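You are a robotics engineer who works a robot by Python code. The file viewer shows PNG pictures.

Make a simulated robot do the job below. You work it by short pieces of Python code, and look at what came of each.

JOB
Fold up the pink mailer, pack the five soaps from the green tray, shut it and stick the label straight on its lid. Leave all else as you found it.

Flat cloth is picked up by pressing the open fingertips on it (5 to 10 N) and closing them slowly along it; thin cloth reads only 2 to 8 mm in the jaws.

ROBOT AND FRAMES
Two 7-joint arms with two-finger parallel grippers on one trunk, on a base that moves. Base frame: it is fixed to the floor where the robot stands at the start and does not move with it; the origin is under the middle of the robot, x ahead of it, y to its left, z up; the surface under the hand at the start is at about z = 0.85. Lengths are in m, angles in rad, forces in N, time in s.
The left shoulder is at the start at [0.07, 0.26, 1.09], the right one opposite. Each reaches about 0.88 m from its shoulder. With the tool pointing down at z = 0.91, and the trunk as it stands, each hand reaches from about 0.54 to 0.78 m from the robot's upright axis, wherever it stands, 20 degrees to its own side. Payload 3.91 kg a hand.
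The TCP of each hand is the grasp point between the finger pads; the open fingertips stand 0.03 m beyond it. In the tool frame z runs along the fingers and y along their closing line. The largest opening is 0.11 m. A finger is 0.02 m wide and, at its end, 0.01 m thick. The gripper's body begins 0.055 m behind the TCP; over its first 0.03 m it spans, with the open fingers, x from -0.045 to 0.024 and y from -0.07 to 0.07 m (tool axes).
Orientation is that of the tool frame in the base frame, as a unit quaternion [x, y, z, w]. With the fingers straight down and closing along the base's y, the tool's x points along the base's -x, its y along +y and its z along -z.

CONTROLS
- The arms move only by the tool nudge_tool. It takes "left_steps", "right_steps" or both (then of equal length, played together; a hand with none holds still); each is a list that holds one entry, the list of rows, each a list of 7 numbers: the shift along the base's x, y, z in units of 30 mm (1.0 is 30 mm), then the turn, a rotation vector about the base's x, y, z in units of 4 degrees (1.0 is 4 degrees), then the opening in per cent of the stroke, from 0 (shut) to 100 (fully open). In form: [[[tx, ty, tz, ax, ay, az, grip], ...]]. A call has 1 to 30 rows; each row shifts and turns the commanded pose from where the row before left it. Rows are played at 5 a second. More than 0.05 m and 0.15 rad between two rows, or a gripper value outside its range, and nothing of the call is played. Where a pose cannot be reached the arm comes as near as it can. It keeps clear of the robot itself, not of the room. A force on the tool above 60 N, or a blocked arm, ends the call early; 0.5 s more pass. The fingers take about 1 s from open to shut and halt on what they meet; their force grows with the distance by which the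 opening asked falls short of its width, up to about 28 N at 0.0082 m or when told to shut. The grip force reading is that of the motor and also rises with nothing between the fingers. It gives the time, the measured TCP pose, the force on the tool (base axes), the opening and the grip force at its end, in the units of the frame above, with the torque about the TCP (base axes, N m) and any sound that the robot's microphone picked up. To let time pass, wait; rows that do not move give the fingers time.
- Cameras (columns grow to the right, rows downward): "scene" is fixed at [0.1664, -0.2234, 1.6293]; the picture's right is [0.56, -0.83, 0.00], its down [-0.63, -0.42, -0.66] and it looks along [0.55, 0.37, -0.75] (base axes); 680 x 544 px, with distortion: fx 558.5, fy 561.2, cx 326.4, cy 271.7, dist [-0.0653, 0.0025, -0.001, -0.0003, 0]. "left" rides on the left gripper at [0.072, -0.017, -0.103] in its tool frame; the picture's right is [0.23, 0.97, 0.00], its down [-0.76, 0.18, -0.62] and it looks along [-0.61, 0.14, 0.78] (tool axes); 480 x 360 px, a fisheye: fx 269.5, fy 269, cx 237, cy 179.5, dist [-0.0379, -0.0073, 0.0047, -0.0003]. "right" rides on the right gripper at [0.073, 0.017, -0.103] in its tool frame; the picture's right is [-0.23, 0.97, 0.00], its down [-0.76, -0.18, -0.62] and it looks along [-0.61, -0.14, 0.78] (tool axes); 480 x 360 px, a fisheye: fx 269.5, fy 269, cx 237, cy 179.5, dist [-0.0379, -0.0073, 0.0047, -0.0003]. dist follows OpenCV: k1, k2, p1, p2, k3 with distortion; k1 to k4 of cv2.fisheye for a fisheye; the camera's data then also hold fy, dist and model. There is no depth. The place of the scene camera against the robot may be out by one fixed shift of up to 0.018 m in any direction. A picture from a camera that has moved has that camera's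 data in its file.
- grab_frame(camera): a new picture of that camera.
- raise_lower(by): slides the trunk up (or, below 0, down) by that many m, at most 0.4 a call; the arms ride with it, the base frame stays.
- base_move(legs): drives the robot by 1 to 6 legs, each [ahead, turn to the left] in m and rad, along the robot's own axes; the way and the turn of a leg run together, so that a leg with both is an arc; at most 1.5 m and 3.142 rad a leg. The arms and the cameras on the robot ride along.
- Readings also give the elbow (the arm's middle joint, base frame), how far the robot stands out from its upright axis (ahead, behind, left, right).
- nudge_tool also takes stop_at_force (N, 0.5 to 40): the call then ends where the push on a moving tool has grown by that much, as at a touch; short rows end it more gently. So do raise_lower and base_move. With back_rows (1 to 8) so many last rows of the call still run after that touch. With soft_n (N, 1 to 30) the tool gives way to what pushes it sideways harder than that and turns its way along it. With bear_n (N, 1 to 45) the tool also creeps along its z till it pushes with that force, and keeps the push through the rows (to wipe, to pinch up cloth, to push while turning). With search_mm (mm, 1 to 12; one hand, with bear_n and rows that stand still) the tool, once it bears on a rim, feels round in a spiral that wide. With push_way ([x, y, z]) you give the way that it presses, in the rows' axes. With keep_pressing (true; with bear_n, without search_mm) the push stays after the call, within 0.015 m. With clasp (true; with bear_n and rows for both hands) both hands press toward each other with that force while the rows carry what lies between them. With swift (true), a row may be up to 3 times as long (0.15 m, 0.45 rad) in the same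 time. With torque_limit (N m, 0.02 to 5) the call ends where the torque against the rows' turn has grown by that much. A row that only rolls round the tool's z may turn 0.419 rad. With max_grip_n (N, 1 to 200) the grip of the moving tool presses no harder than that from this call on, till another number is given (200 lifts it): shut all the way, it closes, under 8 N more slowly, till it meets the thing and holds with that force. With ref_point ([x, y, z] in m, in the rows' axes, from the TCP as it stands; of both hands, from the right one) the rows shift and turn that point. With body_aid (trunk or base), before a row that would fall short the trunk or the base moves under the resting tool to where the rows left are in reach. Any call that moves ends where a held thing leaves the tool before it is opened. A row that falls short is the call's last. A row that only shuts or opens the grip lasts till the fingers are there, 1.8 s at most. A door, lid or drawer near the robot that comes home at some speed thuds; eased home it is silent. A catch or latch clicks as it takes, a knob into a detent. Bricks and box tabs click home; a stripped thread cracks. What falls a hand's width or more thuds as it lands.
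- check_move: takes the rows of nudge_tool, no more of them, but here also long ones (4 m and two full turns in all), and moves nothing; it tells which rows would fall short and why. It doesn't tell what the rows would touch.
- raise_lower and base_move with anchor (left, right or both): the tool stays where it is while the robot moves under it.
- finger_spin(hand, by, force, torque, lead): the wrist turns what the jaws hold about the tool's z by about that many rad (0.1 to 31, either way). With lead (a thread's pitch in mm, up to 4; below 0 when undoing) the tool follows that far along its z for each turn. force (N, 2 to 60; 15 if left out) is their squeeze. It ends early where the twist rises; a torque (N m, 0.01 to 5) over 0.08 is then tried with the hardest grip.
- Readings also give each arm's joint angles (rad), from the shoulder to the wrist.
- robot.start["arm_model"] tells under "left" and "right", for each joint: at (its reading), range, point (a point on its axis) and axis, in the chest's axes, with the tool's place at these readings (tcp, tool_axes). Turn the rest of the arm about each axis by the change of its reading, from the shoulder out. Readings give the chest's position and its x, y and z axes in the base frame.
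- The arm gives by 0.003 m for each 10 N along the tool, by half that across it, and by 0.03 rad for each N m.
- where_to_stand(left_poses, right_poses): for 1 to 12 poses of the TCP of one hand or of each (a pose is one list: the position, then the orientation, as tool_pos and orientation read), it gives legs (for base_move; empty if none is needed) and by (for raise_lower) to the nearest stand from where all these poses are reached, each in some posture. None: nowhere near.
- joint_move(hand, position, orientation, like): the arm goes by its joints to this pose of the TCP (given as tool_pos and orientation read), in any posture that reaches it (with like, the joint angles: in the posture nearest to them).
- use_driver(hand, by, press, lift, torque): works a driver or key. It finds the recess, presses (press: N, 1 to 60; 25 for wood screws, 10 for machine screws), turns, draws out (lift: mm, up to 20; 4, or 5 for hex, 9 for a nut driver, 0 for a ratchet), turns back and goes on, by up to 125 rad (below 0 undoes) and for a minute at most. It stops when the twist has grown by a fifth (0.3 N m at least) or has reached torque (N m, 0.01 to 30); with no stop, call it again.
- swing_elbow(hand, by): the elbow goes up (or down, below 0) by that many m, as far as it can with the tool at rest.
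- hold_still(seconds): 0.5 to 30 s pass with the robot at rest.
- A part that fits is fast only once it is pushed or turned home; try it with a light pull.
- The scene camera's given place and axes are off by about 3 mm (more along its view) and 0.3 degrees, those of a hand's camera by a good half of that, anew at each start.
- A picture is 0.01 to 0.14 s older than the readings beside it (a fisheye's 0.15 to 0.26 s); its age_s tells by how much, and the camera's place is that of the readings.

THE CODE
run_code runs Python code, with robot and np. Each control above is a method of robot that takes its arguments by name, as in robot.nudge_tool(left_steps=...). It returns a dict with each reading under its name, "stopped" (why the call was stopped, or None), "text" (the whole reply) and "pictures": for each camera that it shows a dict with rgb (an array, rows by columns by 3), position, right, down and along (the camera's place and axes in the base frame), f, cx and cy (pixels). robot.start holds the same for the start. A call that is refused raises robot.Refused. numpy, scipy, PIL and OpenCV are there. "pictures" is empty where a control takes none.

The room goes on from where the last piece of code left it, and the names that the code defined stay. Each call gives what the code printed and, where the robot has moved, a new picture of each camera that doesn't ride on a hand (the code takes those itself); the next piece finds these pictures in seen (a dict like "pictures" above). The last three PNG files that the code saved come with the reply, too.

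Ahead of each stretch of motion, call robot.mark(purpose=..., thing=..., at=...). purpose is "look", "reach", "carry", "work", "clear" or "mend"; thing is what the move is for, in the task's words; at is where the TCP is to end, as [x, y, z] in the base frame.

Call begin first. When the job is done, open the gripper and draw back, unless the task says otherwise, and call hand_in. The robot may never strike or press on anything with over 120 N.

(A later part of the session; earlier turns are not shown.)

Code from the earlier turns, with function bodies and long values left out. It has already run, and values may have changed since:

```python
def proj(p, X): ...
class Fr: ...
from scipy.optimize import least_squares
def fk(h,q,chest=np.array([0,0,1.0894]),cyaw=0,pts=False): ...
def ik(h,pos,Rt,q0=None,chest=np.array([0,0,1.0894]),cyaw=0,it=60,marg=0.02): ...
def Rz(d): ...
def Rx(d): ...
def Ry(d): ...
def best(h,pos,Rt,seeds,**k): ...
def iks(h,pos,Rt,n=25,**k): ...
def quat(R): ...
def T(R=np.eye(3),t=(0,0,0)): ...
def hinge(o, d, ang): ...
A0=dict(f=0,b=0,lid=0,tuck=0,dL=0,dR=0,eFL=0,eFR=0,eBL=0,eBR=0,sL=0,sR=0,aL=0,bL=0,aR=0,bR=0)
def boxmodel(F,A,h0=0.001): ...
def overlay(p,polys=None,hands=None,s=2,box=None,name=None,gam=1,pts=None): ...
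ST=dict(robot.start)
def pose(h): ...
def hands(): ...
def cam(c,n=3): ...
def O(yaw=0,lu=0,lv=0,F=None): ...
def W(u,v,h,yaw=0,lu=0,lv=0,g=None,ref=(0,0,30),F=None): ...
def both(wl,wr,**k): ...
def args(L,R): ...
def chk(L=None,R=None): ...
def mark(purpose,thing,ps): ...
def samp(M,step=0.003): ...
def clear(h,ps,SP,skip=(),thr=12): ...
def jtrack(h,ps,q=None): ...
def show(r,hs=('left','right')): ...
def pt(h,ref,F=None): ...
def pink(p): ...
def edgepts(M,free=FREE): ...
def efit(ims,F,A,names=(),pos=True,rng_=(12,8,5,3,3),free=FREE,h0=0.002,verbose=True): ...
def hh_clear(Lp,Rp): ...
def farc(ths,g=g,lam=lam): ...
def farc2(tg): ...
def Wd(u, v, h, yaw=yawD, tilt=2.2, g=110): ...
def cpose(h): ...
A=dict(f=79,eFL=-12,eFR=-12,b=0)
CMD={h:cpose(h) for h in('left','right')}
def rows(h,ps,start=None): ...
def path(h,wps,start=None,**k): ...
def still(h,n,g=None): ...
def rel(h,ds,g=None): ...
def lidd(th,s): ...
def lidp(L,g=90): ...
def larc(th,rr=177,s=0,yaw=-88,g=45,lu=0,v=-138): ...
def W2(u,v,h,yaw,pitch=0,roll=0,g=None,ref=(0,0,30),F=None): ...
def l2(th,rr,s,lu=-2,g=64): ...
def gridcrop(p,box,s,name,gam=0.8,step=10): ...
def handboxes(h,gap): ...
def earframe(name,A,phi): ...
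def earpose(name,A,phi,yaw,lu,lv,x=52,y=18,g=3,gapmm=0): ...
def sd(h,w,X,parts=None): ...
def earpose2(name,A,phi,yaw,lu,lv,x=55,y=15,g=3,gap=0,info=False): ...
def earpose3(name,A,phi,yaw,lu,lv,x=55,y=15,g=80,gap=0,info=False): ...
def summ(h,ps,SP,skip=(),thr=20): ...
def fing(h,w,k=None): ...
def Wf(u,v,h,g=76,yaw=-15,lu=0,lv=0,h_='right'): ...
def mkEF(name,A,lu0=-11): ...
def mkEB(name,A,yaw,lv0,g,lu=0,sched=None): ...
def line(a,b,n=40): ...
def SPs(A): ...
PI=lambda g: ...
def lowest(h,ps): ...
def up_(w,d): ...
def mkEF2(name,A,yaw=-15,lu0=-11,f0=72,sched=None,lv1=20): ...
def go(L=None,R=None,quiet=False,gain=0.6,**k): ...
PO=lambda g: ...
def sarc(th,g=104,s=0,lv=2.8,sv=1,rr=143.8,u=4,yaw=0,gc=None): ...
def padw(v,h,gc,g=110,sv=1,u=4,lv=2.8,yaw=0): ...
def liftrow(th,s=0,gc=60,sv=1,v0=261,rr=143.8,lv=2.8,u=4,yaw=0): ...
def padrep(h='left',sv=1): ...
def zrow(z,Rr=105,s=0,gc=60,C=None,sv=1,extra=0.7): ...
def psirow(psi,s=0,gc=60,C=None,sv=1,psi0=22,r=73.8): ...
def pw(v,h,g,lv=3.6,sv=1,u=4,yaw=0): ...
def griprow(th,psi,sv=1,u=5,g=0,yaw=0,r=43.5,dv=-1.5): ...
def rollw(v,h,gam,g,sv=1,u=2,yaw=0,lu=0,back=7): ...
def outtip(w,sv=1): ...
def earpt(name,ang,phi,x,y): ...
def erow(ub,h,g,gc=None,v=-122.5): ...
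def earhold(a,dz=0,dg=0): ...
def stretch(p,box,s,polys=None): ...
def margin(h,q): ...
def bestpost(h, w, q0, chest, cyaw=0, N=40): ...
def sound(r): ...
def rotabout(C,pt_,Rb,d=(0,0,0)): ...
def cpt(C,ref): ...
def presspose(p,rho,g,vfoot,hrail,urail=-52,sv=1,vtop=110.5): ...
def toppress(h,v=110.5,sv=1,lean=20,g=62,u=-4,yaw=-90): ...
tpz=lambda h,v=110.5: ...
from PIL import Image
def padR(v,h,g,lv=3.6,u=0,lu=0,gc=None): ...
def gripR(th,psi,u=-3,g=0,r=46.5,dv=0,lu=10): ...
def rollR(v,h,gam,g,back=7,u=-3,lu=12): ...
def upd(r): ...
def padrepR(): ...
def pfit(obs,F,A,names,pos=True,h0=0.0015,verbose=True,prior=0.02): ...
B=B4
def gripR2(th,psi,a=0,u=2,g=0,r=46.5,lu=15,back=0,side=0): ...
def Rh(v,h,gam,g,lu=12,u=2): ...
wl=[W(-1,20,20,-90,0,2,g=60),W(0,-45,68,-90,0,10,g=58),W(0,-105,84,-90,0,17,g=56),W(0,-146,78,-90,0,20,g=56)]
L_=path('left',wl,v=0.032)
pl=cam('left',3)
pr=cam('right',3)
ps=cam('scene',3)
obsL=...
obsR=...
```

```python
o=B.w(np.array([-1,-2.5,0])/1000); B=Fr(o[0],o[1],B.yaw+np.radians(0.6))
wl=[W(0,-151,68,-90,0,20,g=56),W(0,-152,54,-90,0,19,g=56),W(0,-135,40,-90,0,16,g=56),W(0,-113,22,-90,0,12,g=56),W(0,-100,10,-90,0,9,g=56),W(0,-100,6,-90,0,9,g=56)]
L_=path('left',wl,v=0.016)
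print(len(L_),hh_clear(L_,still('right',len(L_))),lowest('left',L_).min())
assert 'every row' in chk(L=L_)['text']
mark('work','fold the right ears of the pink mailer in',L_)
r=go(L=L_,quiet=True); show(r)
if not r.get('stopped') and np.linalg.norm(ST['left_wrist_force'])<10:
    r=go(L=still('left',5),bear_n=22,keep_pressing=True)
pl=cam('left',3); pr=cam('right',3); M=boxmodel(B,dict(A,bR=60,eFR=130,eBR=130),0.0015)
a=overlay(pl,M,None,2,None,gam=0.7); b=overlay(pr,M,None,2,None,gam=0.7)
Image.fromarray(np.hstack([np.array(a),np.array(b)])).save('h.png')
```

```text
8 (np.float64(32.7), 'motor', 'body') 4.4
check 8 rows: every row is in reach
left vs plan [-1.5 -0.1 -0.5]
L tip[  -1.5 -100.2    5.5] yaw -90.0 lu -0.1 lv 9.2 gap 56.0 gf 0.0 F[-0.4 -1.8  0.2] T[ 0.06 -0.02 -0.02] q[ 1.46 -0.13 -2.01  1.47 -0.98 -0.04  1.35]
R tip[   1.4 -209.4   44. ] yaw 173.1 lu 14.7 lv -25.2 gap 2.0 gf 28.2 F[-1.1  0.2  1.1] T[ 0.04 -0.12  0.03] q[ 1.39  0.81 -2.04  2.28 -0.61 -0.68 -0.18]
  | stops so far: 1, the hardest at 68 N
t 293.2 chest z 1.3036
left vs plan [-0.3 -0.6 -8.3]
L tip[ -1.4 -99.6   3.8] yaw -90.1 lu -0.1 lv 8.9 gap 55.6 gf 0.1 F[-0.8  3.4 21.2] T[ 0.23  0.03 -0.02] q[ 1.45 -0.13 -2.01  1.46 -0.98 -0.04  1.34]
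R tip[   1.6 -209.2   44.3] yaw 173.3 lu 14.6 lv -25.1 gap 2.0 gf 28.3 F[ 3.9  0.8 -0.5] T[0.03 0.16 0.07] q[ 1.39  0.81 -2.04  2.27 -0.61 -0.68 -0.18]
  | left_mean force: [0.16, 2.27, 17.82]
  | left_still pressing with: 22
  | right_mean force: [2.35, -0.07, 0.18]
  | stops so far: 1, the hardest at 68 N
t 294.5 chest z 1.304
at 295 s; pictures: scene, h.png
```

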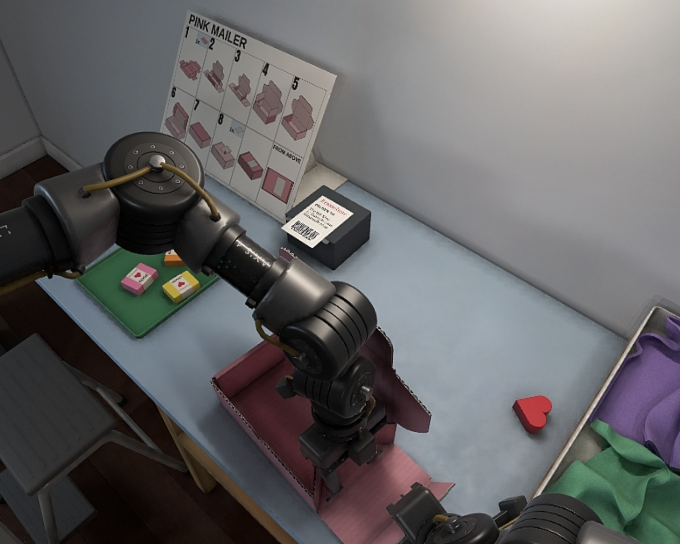

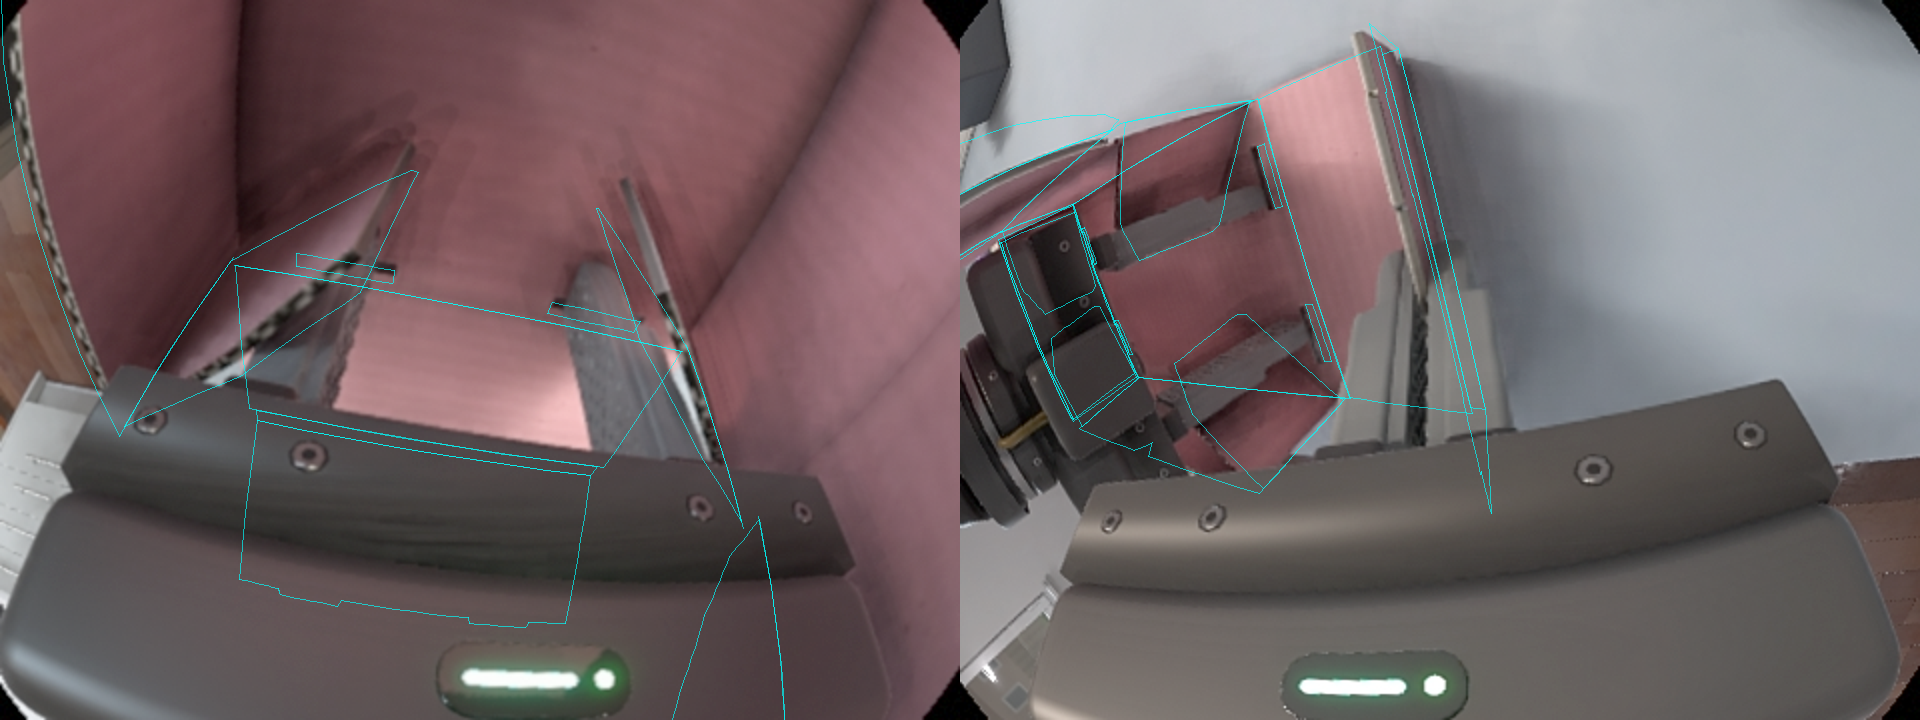

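```python
CMD['right']=cpose('right')
R_=[gripR2(t,p,r=41,u=1,lu=13) for t,p in((5,66.5),(10,67),(18,68),(27,68),(36,69),(45,69),(53,70),(60,70),(65,70),(67,70))]
print([cpt(w,(0,0,30)).round(1) for w in (CMD['right'],R_[0],R_[-1])],hh_clear(still('left',len(R_)),R_),jtrack('right',R_))
assert 'every row' in chk(R=R_)['text']
mark('work','raise the right side wall of the pink mailer',R_)
r=go(R=R_,gain=0)
if not r.get('stopped'): CMD['right']=R_[-1][:2]
pr=cam('right',3); M=boxmodel(B,dict(A,sR=67,bR=3,eFR=135,eBR=135),0.0015)
overlay(pr,M,None,2,None,'h.png',gam=0.7)
```

```text
[array([   1. , -209.4,   44.6]), array([   1. , -209.6,   45.8]), array([   1. , -160.6,  110.9])] (np.float64(15.1), 'motor', 'tip') (array([ 1.68,  0.51, -2.05,  2.34, -0.94, -0.57,  0.38]), np.float64(0.0001))
check 10 rows: every row is in reach
right vs plan [ 0.5  0.4 -1.2]
L tip[  -1.5 -100.     3.8] yaw -90.1 lu -0.1 lv 8.9 gap 55.6 gf 0.0 F[-1.4  2.3 20.4] T[ 0.17  0.06 -0.1 ] q[ 1.45 -0.13 -2.01  1.46 -0.99 -0.04  1.34]
R tip[   2.1 -160.6  109.5] yaw 175.1 lu 13.8 lv -19.1 gap 2.1 gf 27.8 F[ 3.8 -1.9 -0.5] T[-0.15  0.12 -0.1 ] q[ 1.66  0.51 -2.04  2.34 -0.96 -0.57  0.4 ]
  | left_still pressing with: 22
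  | stops so far: 1, the hardest at 68 N
t 296.8 chest z 1.304
at 297 s; pictures: scene, h.png
```

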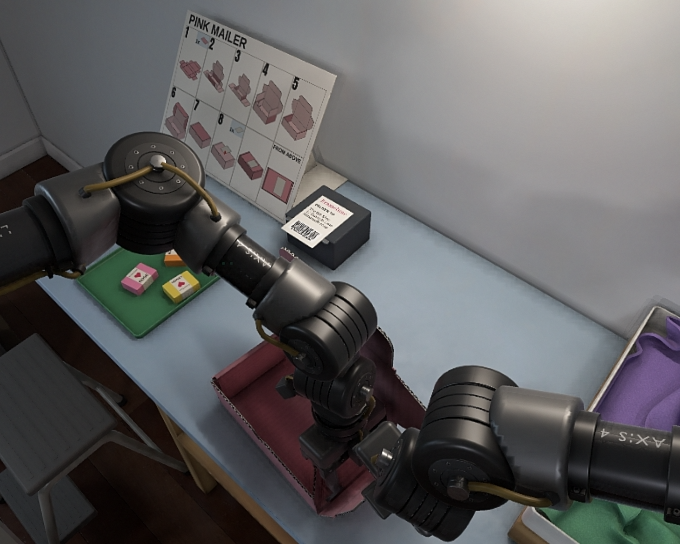

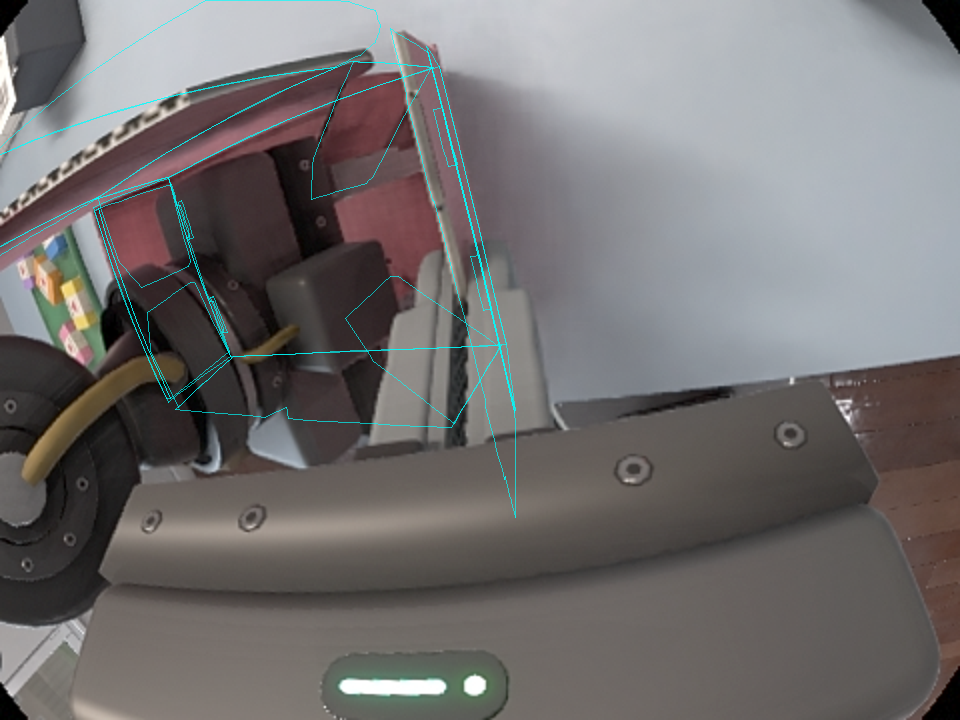

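```python
CMD['left']=cpose('left')
wl=[W(-1,-97,8,-90,0,9,g=50),W(-1,-70,13,-90,0,7,g=42),W(-2,-10,13,-90,0,3,g=42),W(-2,25,7,-90,0,0,g=42)]
L_=path('left',wl,v=0.022)
print(len(L_),lowest('left',L_).min())
assert 'every row' in chk(L=L_)['text']
mark('reach','floor of the pink mailer',L_)
r=go(L=L_,quiet=True); show(r)
if not r.get('stopped') and np.linalg.norm(ST['left_wrist_force'])<10:
    mark('work','hold the floor of the pink mailer',L_)
    r=go(L=still('left',5),bear_n=22,keep_pressing=True)
pr=cam('right',3); ps=cam('scene',3); M=boxmodel(B,dict(A,sR=67,bR=3,eFR=88,eBR=88),0.0015)
overlay(pr,M,None,2,None,'h.png',gam=0.7)
overlay(ps,M,None,3,(190,240,500,544),'s.png',gam=0.7)
```

```text
8 4.0
check 8 rows: every row is in reach
left vs plan [-0.2 -3.7 -0.1]
L tip[-2.4 18.9 11.9] yaw -89.7 lu -0.0 lv 1.7 gap 42.1 gf 0.0 F[ -0.8 -10.7  17. ] T[-0.47  0.14  0.08] q[ 1.52  0.06 -2.07  1.62 -1.04 -0.06  1.31]
R tip[   0.7 -157.8  106.8] yaw 174.8 lu 14.0 lv -20.2 gap 2.1 gf 28.2 F[  0.5   9.9 -10.3] T[ 0.37 -0.02 -0.1 ] q[ 1.65  0.52 -2.03  2.34 -0.95 -0.59  0.38]
  | stops so far: 1, the hardest at 68 N
t 298.8 chest z 1.3036
at 299 s; pictures: scene, h.png, s.png
```

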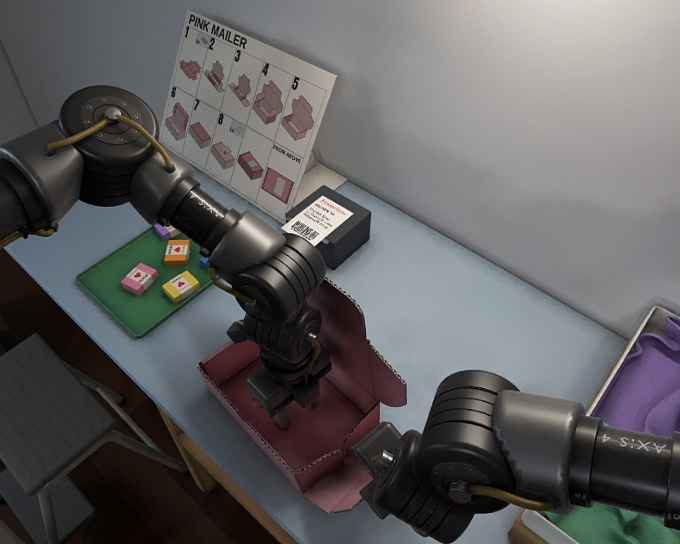

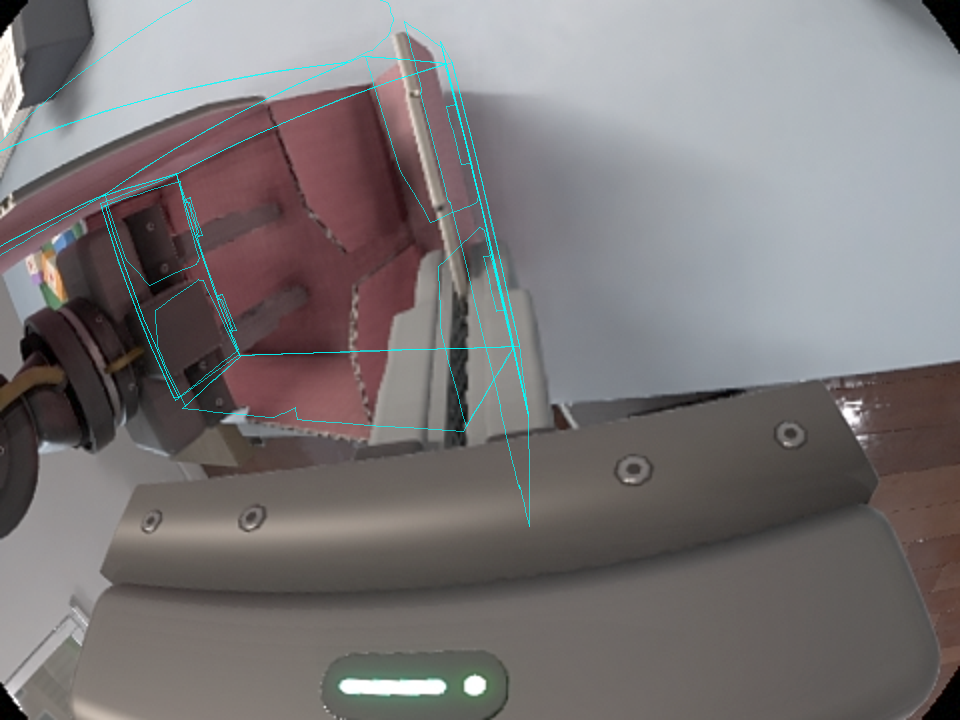

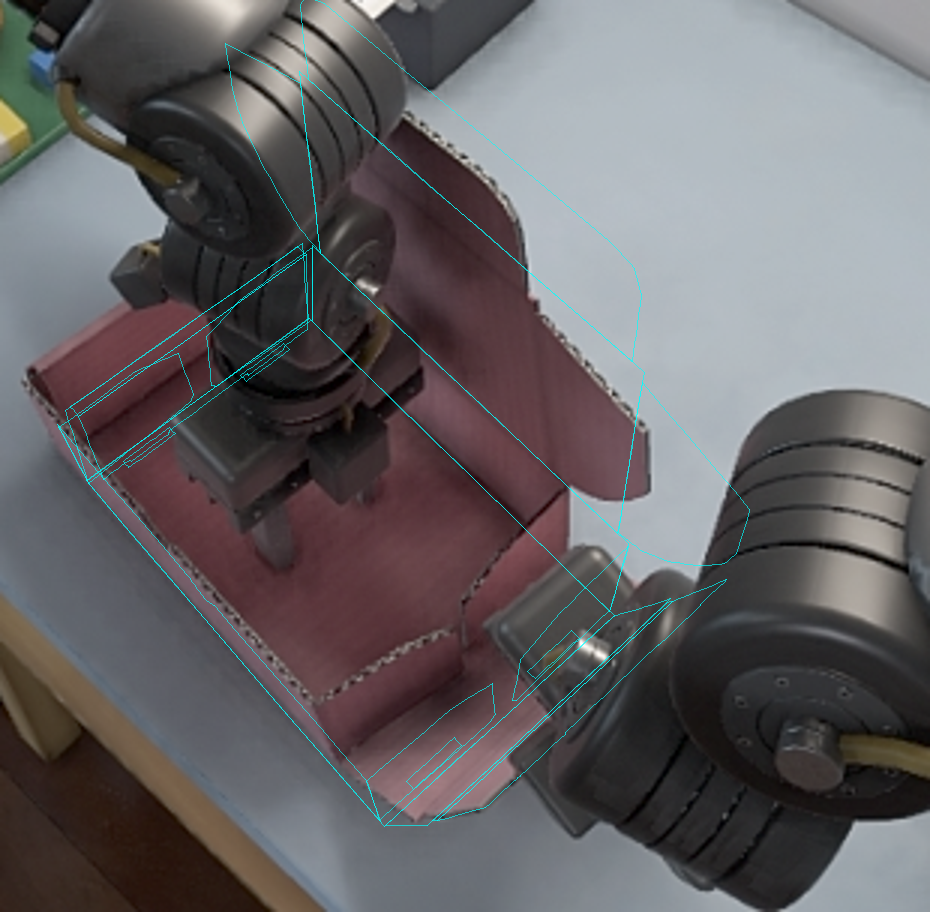

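```python
o=B.w(np.array([-2,31,0])/1000); B=Fr(o[0],o[1],B.yaw)
CMD['left']=cpose('left'); CMD['right']=cpose('right')
print(cpt(CMD['right'],(0,0,30)),cpt(CMD['left'],(0,0,30)))
R_=[Rh(183,107.5,20,0,lu=13,u=2),Rh(176,107.5,20,0,lu=13,u=2)]+[gripR2(t,p,r=41,u=2,lu=13) for t,p in((61,70),(67,72),(74,76),(80,80),(85,83),(88,84))]
print([cpt(w,(0,0,30)).round(1) for w in R_],hh_clear(still('left',len(R_)),R_),jtrack('right',R_))
assert 'every row' in chk(R=R_)['text']
mark('mend','floor of the pink mailer',still('left',1))
r=go(L=still('left',3),bear_n=16,keep_pressing=True)
mark('work','raise the right side wall of the pink mailer',R_)
r=go(R=R_,gain=0)
if not r.get('stopped'): CMD['right']=R_[-1][:2]
pr=cam('right',3); ps=cam('scene',3); M=boxmodel(B,dict(A,sR=88,bR=-4,eFR=92,eBR=92),0.0015)
overlay(pr,M,None,2,None,'h.png',gam=0.7)
overlay(ps,M,None,3,(170,220,480,524),'s.png',gam=0.7)
```

```text
[   2.22113891 -191.00325269  110.08429818] [ -0.24159782 -10.56455581   6.86405367]
[array([   2. , -183. ,  107.5]), array([   2. , -176. ,  107.5]), array([   2. , -167.9,  107.4]), array([   2. , -159.3,  111.4]), array([   2. , -147.6,  115.3]), array([   2. , -137. ,  117.7]), array([   2. , -128.2,  118.9]), array([   2. , -123.5,  119.2])] (np.float64(24.9), 'wrist', 'body') (array([ 1.77,  0.11, -2.02,  2.12, -1.15, -0.29,  0.65]), np.float64(0.0001))
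check 8 rows: every row is in reach
left vs plan [ 0.1 -0.4  0.2]
L tip[ -0.3 -12.1  11.7] yaw -89.7 lu 0.1 lv 1.5 gap 42.1 gf 0.0 F[-1.5 -8.7 15.5] T[-0.39  0.05  0.07] q[ 1.52  0.05 -2.07  1.62 -1.05 -0.06  1.31]
R tip[   2.6 -188.6  106.9] yaw 174.9 lu 13.8 lv -20.2 gap 2.1 gf 27.9 F[ -0.4  10.5 -10. ] T[ 0.41 -0.01 -0.06] q[ 1.65  0.51 -2.03  2.34 -0.95 -0.59  0.38]
  | left_mean force: [-3.34, -9.34, 16.17]
  | left_still pressing with: 16
  | right_mean force: [3.19, 9.76, -10.2]
  | stops so far: 1, the hardest at 68 N
t 299.8 chest z 1.3035
right vs plan [ 0.4 -6.4 -0.9]
L tip[ 0.1 -0.8  9.5] yaw -89.8 lu 0.1 lv -1.1 gap 41.9 gf 0.0 F[ 0.6 16.6 21. ] T[ 0.34  0.18 -0.19] q[ 1.52  0.05 -2.08  1.61 -1.08 -0.06  1.31]
R tip[   2.4 -134.5  118.4] yaw 178.8 lu 13.3 lv -4.0 gap 2.1 gf 27.7 F[ -0.5 -24.4  -0.7] T[-0.45 -0.3  -0.02] q[ 1.77  0.11 -2.02  2.12 -1.19 -0.27  0.66]
  | left_still pressing with: 16
  | stops so far: 1, the hardest at 68 N
t 301.8 chest z 1.3028
at 302 s; pictures: scene, h.png, s.png
```

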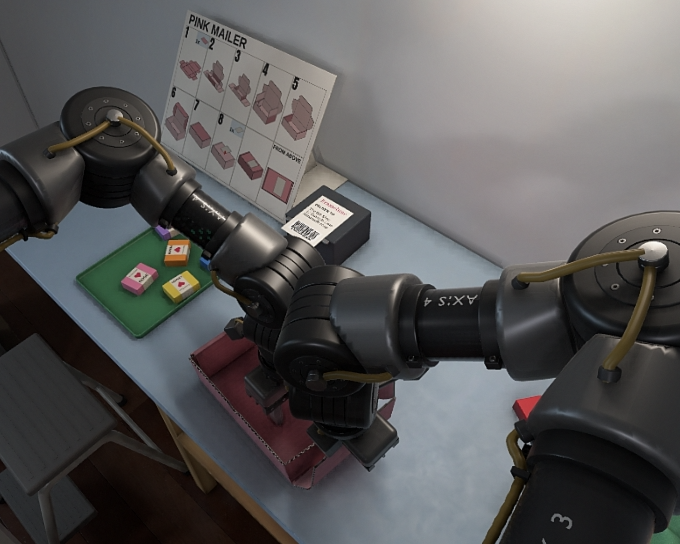

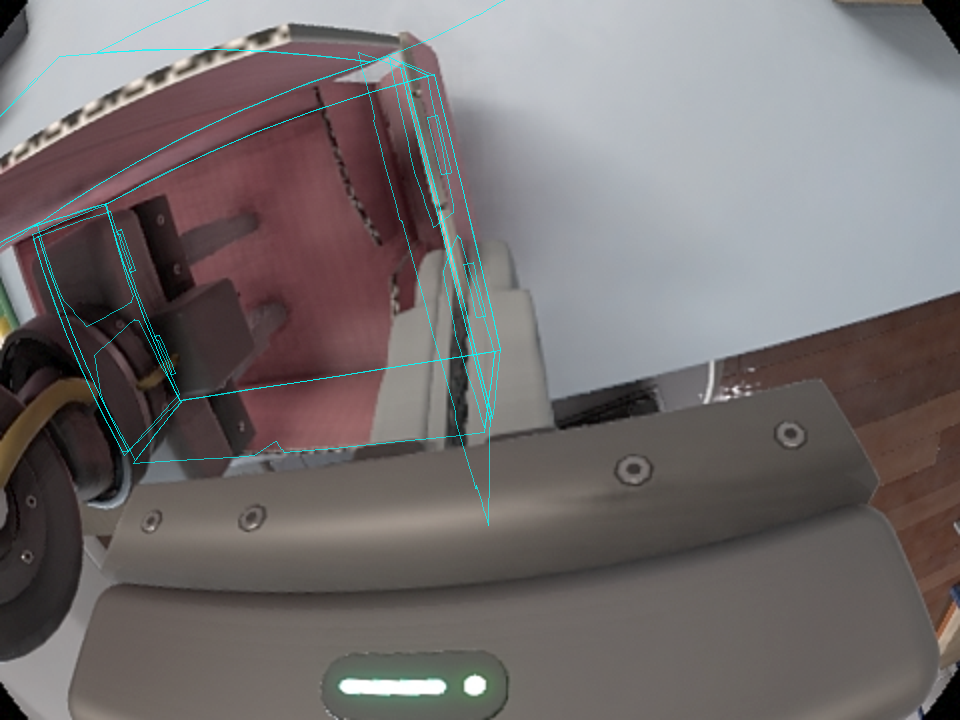

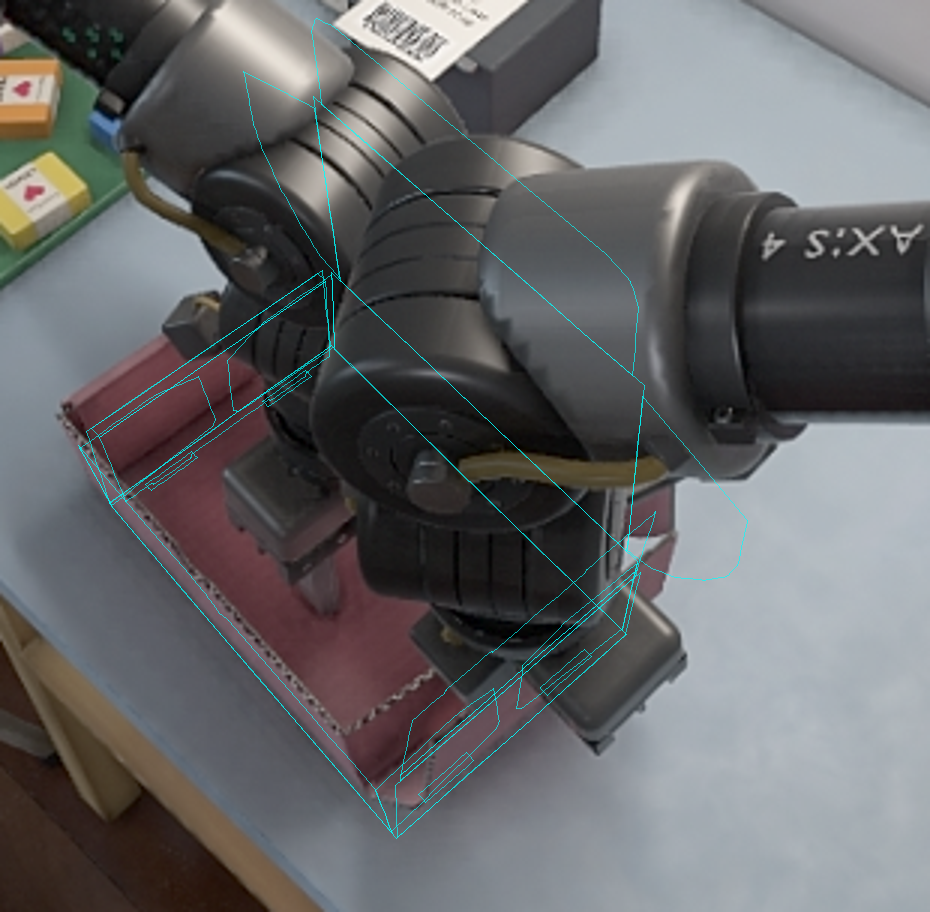

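```python
pl=cam('left',4); pr=cam('right',4); ps=cam('scene',4)
gridcrop(pr,(100,0,280,180),6,'h.png',gam=0.6)
gridcrop(ps,(180,320,410,510),5,'s.png',gam=0.6)
overlay(pl,None,None,2,None,'l.png',gam=0.6)
```

```text
at 302 s; pictures: h.png, s.png, l.png
```

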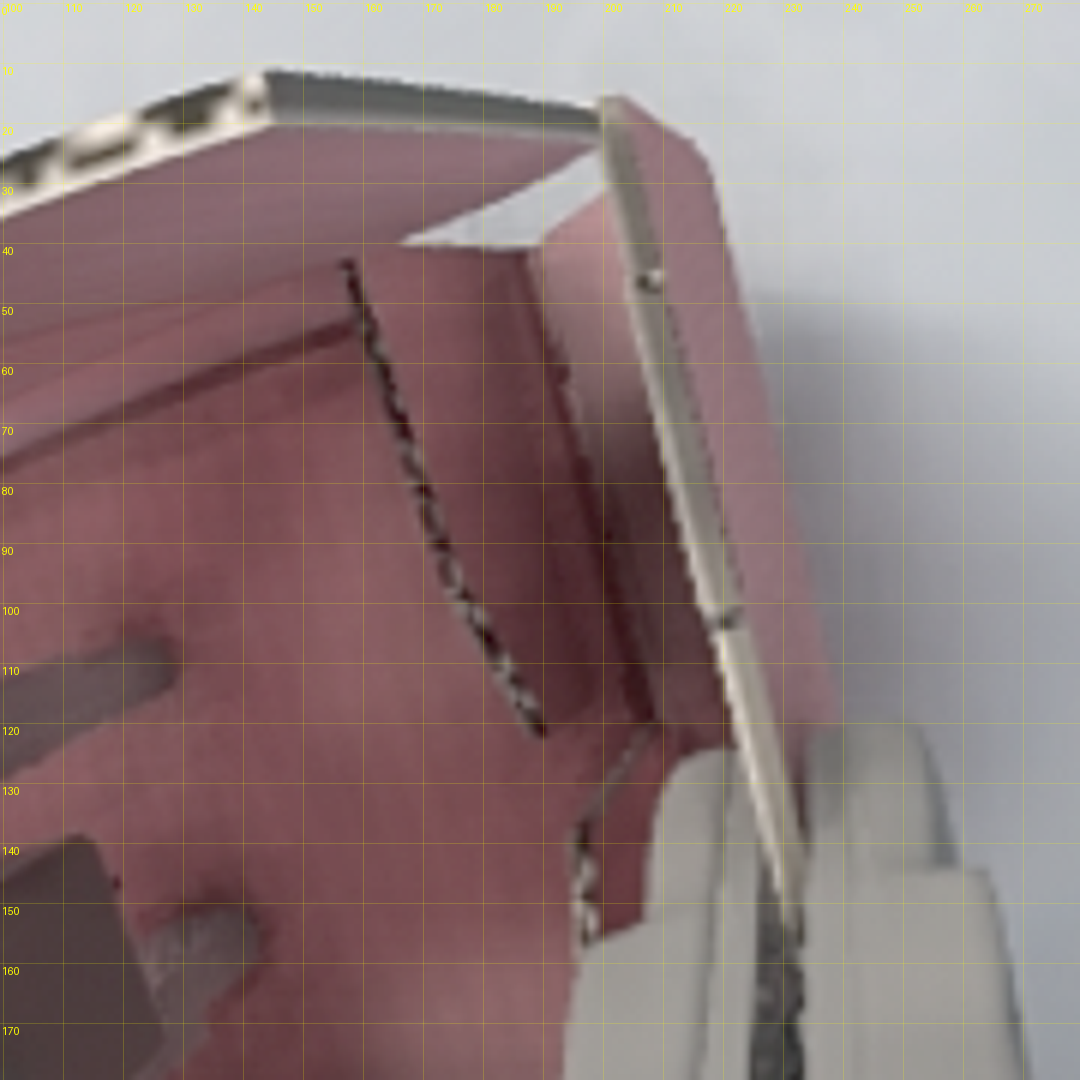

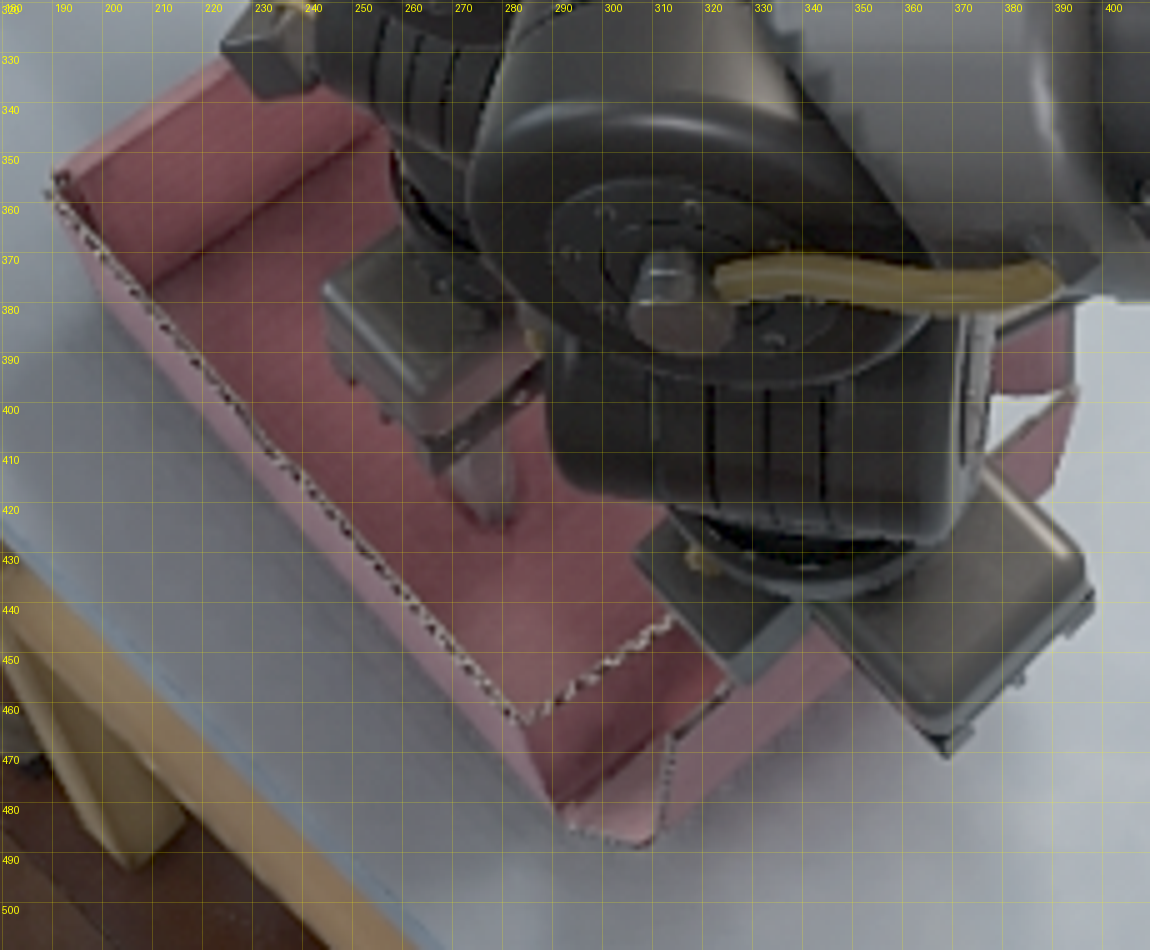

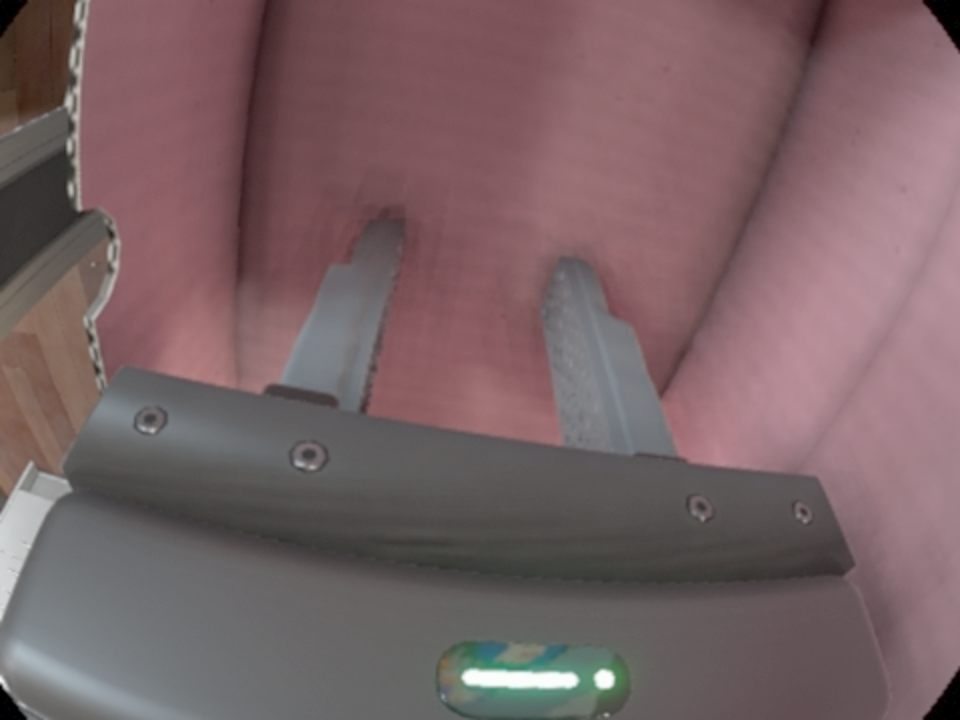

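```python
class F6:
    def __init__(s,F,x):
        s.R=F.R@Rz(x[2])@Rx(x[4])@Ry(x[5]); s.o=F.o+F.R@np.array([x[0],x[1],x[3]])/1000
def pfit6(obs,F,A,names,h0=0.0015,prior=0.02):
    x0=np.r_[np.zeros(6),[A.get(n,A0.get(n,0)) for n in names]].astype(float)
    def mk(x):
        a=dict(A); a.update(dict(zip(names,x[6:]))); return F6(F,x),a
    def P(M,k): return M[k[0]].mean(0) if k[1] is None else M[k[0]][k[1]]
    def res(x):
        M=boxmodel(*mk(x),h0); hb=(M['base'][:,2]-0.8515)*1000
        return np.concatenate([proj(p,P(M,k))-np.array(uv) for p,k,uv in obs]+[(x-x0)*prior,[hb.min()*2,x[5]*0.5]])
    s=least_squares(res,x0,loss='soft_l1',f_scale=1.0); F2,a=mk(s.x)
    print('u,v,yaw,h,roll,pitch',s.x[:6].round(1),dict(zip(names,s.x[6:].round(1).tolist())),'res',s.fun[:2*len(obs)].reshape(-1,2).round(1).tolist())
    return F2,a,s.x
M=boxmodel(B,A,0.0015)
for k in('f','dR'): print(k,(B.l(M[k])*1000).round(0).tolist())
```

```text
f [[-75.0, 113.0, 1.0], [-82.0, 114.0, 70.0], [-82.0, 10.0, 70.0], [-81.0, -0.0, 60.0], [-82.0, -10.0, 70.0], [-82.0, -114.0, 70.0], [-75.0, -113.0, 1.0]]
dR [[79.0, -107.0, 70.0], [78.0, -122.0, 74.0], [78.0, -136.0, 87.0], [77.0, -152.0, 107.0], [77.0, -162.0, 127.0], [76.0, -166.0, 144.0], [75.0, -166.0, 184.0], [74.0, -106.0, 206.0]]
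at 302 s; pictures: none, as the robot has not moved
```

```python
obs=[(ps,('f',1),(189,358)),(ps,('f',5),(283.5,463.5)),(ps,('f',6),(291,481)),(ps,('iR',0),(310,488)),(ps,('iR',1),(314,467)),(ps,('iR',10),(394.5,397)),(ps,('dR',5),(394,398)),
     (pr,('eBR',5),(157.5,43)),(pr,('eBR',4),(176,98)),(pr,('eBR',3),(189.5,121.5)),(pr,('eFR',3),(196.5,137)),(pr,('eBR',0),(187,42)),(pr,('dR',6),(144,15.5)),(pr,('iR',10),(201,16))]
F6_,A6,x6=pfit6(obs,B,dict(A,sR=70,aR=0,bR=15,eFR=90,eBR=90),['f','b','lid','sR','aR','bR','eFR','eBR'])
M=boxmodel(F6_,A6,0.0015)
overlay(pr,M,None,2,None,'h.png',gam=0.7)
overlay(ps,M,None,3,(170,220,480,524),'s.png',gam=0.7)
for k in('base','dR','iR','lid','tuck'): print(k,(B.l(M[k])*1000).round(0).tolist())
```

```text
u,v,yaw,h,roll,pitch [ 0.8 22.5  0.4  5.6 -2.9 -0. ] {'f': 87.2, 'b': 91.3, 'lid': 4.4, 'sR': 48.3, 'aR': 64.5, 'bR': -27.7, 'eFR': 85.8, 'eBR': 89.0} res [[-0.9, -2.1], [0.6, -1.7], [-0.5, 0.7], [2.5, -0.6], [0.6, -0.2], [0.1, -0.9], [0.3, -7.7], [-0.6, -0.6], [-0.3, 0.6], [0.6, 1.9], [0.1, 0.7], [-0.3, -0.3], [0.6, -0.0], [0.2, 0.4]]
base [[-73.0, -94.0, 13.0], [77.0, -93.0, 13.0], [75.0, 139.0, 1.0], [-75.0, 138.0, 1.0]]
dR [[75.0, -80.0, 81.0], [75.0, -95.0, 86.0], [73.0, -109.0, 100.0], [72.0, -123.0, 120.0], [70.0, -133.0, 141.0], [68.0, -136.0, 158.0], [64.0, -134.0, 198.0], [61.0, -73.0, 217.0]]
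iR [[-70.0, -135.0, 74.0], [-67.0, -137.0, 140.0], [-50.0, -137.0, 140.0], [-49.0, -137.0, 143.0], [-25.0, -137.0, 143.0], [-24.0, -137.0, 140.0], [28.0, -137.0, 140.0], [29.0, -137.0, 143.0], [53.0, -137.0, 143.0], [54.0, -136.0, 140.0], [70.0, -136.0, 140.0], [73.0, -134.0, 74.0]]
lid [[75.0, -80.0, 80.0], [60.0, -73.0, 225.0], [59.0, 140.0, 214.0], [73.0, 133.0, 69.0]]
tuck [[60.0, -66.0, 224.0], [56.0, -64.0, 272.0], [54.0, -58.0, 284.0], [54.0, -45.0, 287.0], [53.0, 119.0, 278.0], [53.0, 132.0, 274.0], [54.0, 136.0, 262.0], [59.0, 134.0, 214.0]]
at 302 s; pictures: h.png, s.png
```

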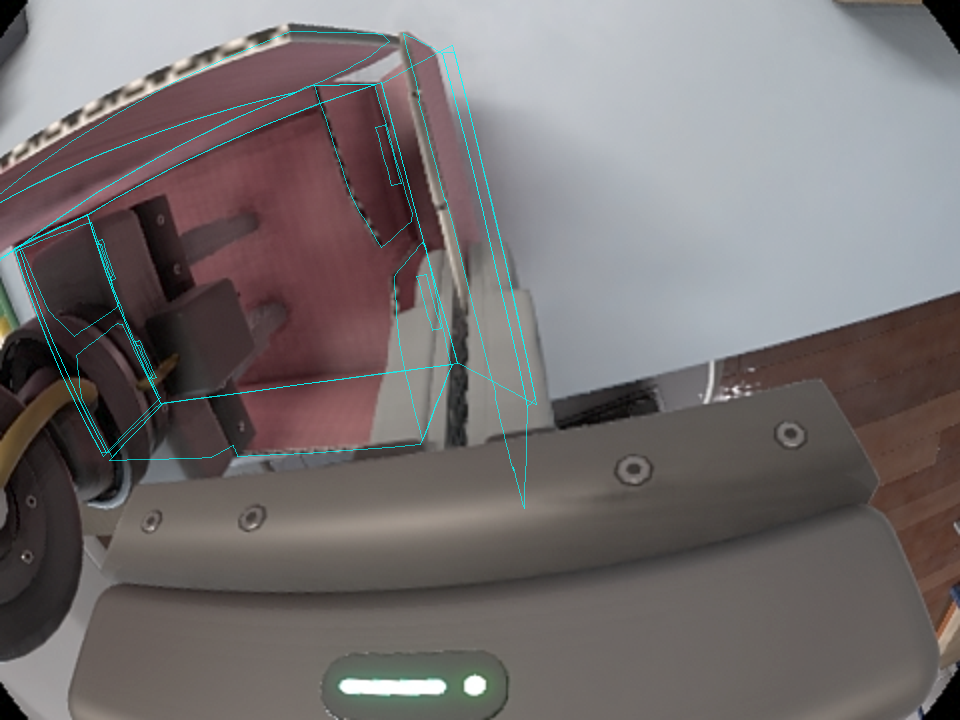

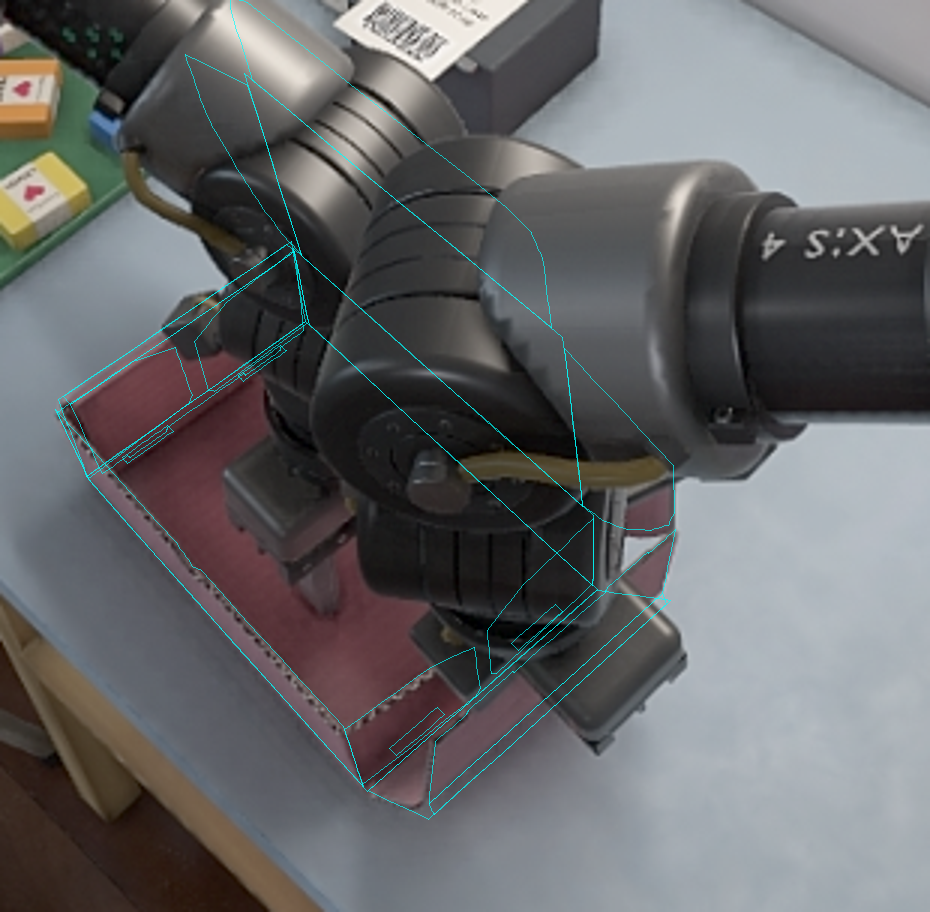

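```python
print(cpt(CMD['right'],(0,0,30)))
R_=[Rh(v,h,gm,g,lu=13,u=2) for v,h,gm,g in[(130,116,6,0),(139,110,6,0),(147,104,6,0),(153,99,6,0),(155,98,6,14),(156,101,7,30),(158,112,9,40)]]
R2=path('right',[Rh(166,128,16,48,lu=13,u=2),rollR(180,134,30,56,u=2,lu=16),rollR(186,118,41,56,u=2,lu=18)],start=R_[-1],v=0.025)
R_+=R2
Ap=dict(A,f=87,b=91,lid=4.4,sR=38,aR=0,bR=50,eFR=88,eBR=88)
o=B.w(np.array([0.8,18,0])/1000); Bp=Fr(o[0],o[1],B.yaw)
d=samp(boxmodel(Bp,Ap,0.0015))
print(len(R_),summ('right',R_[7:],d,thr=25),jtrack('right',R_))
assert 'every row' in chk(R=R_)['text']
mark('mend','right side wall of the pink mailer',R_)
r=go(R=R_,gain=0.6)
pl=cam('left',3); pr=cam('right',3); ps=cam('scene',3)
M=boxmodel(Bp,Ap,0.0015)
overlay(pr,M,None,2,None,'h.png',gam=0.7)
overlay(ps,M,None,3,(170,220,480,524),'s.png',gam=0.7)
```

```text
[   2.         -123.47292824  119.22849139]
14 {'iR': (17.6, 'tip', 2)} (array([ 1.2 ,  0.96, -1.83,  2.37, -0.36, -0.72, -0.44]), np.float64(0.0002))
check 14 rows: every row is in reach
right vs plan [-0.6 -0.9  0.1]
L tip[-0.2 -8.7  3. ] yaw -89.7 lu 0.0 lv 0.3 gap 42.2 gf 0.1 F[-0.1 -0.5 17.1] T[ 0.    0.07 -0.05] q[ 1.5   0.04 -2.08  1.59 -1.05 -0.08  1.3 ]
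R tip[   1.3 -213.6   94.9] yaw 165.6 lu 22.9 lv -37.9 gap 61.5 gf 0.0 F[ 0.8  0.2 -0.8] T[-0.01  0.02  0.02] q[ 1.2   0.96 -1.84  2.37 -0.38 -0.72 -0.43]
  | left_still pressing with: 16
  | stops so far: 1, the hardest at 68 N
t 305.7 chest z 1.3058
at 306 s; pictures: scene, h.png, s.png
```

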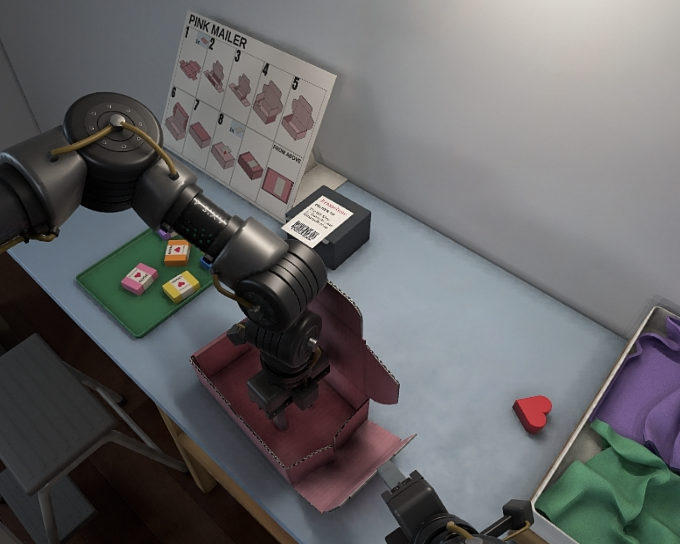

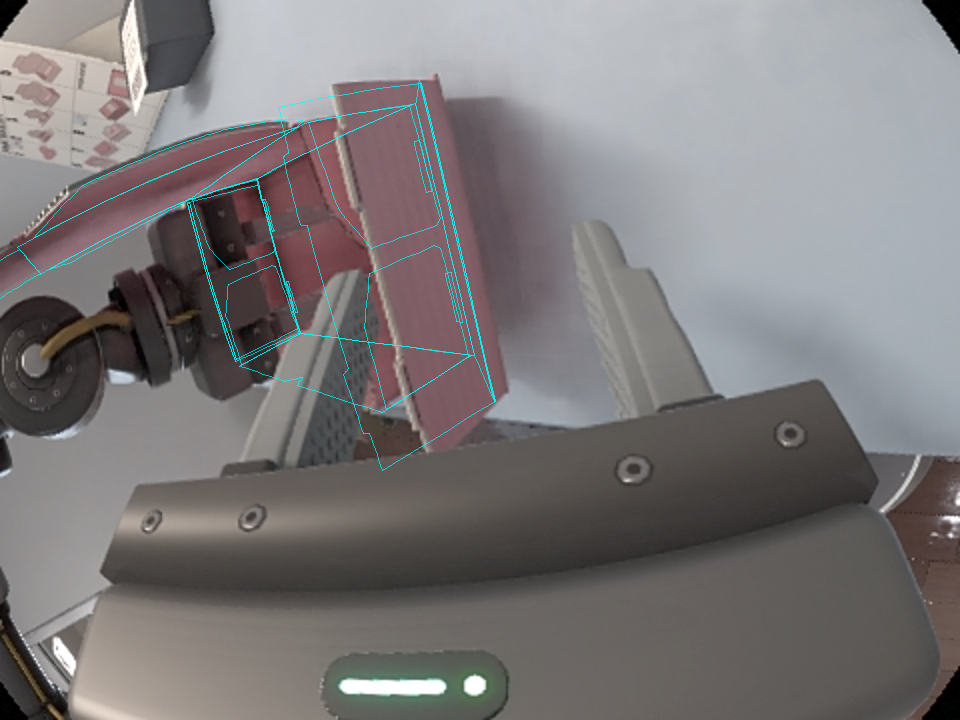

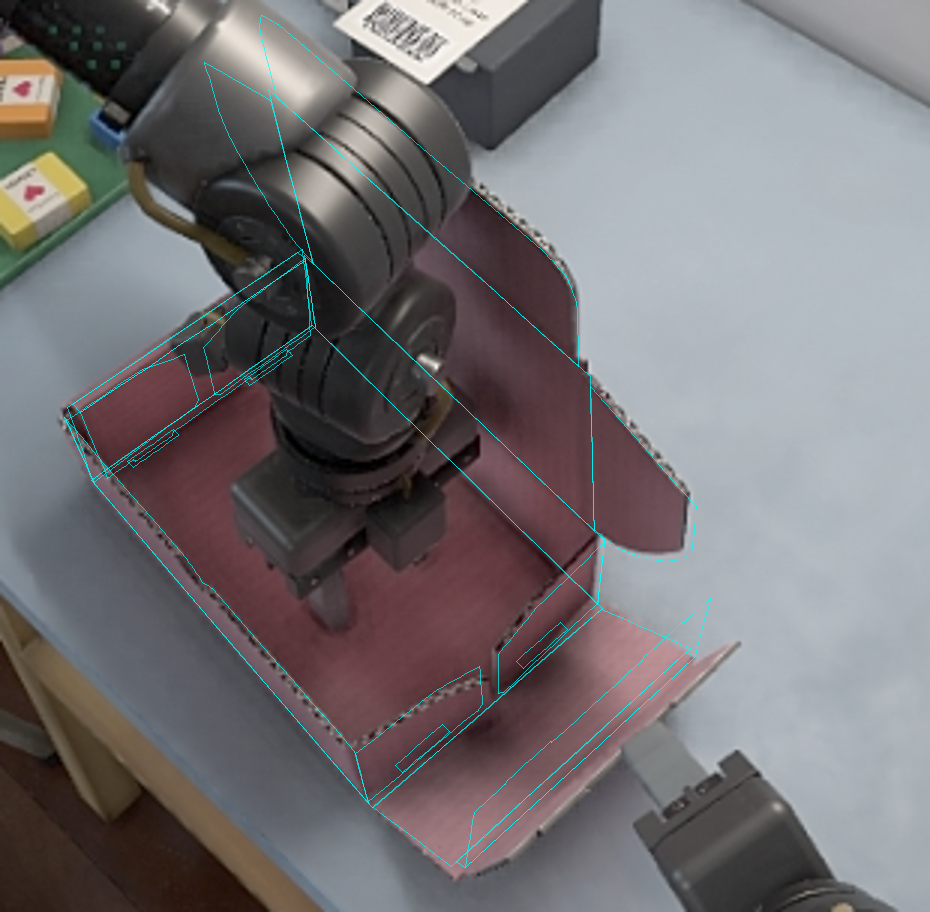

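```python
gridcrop(pr,(120,20,280,240),5,'h.png',gam=0.6)
gridcrop(ps,(280,330,430,525),5,'s.png',gam=0.6)
```

```text
at 306 s; pictures: h.png, s.png
```

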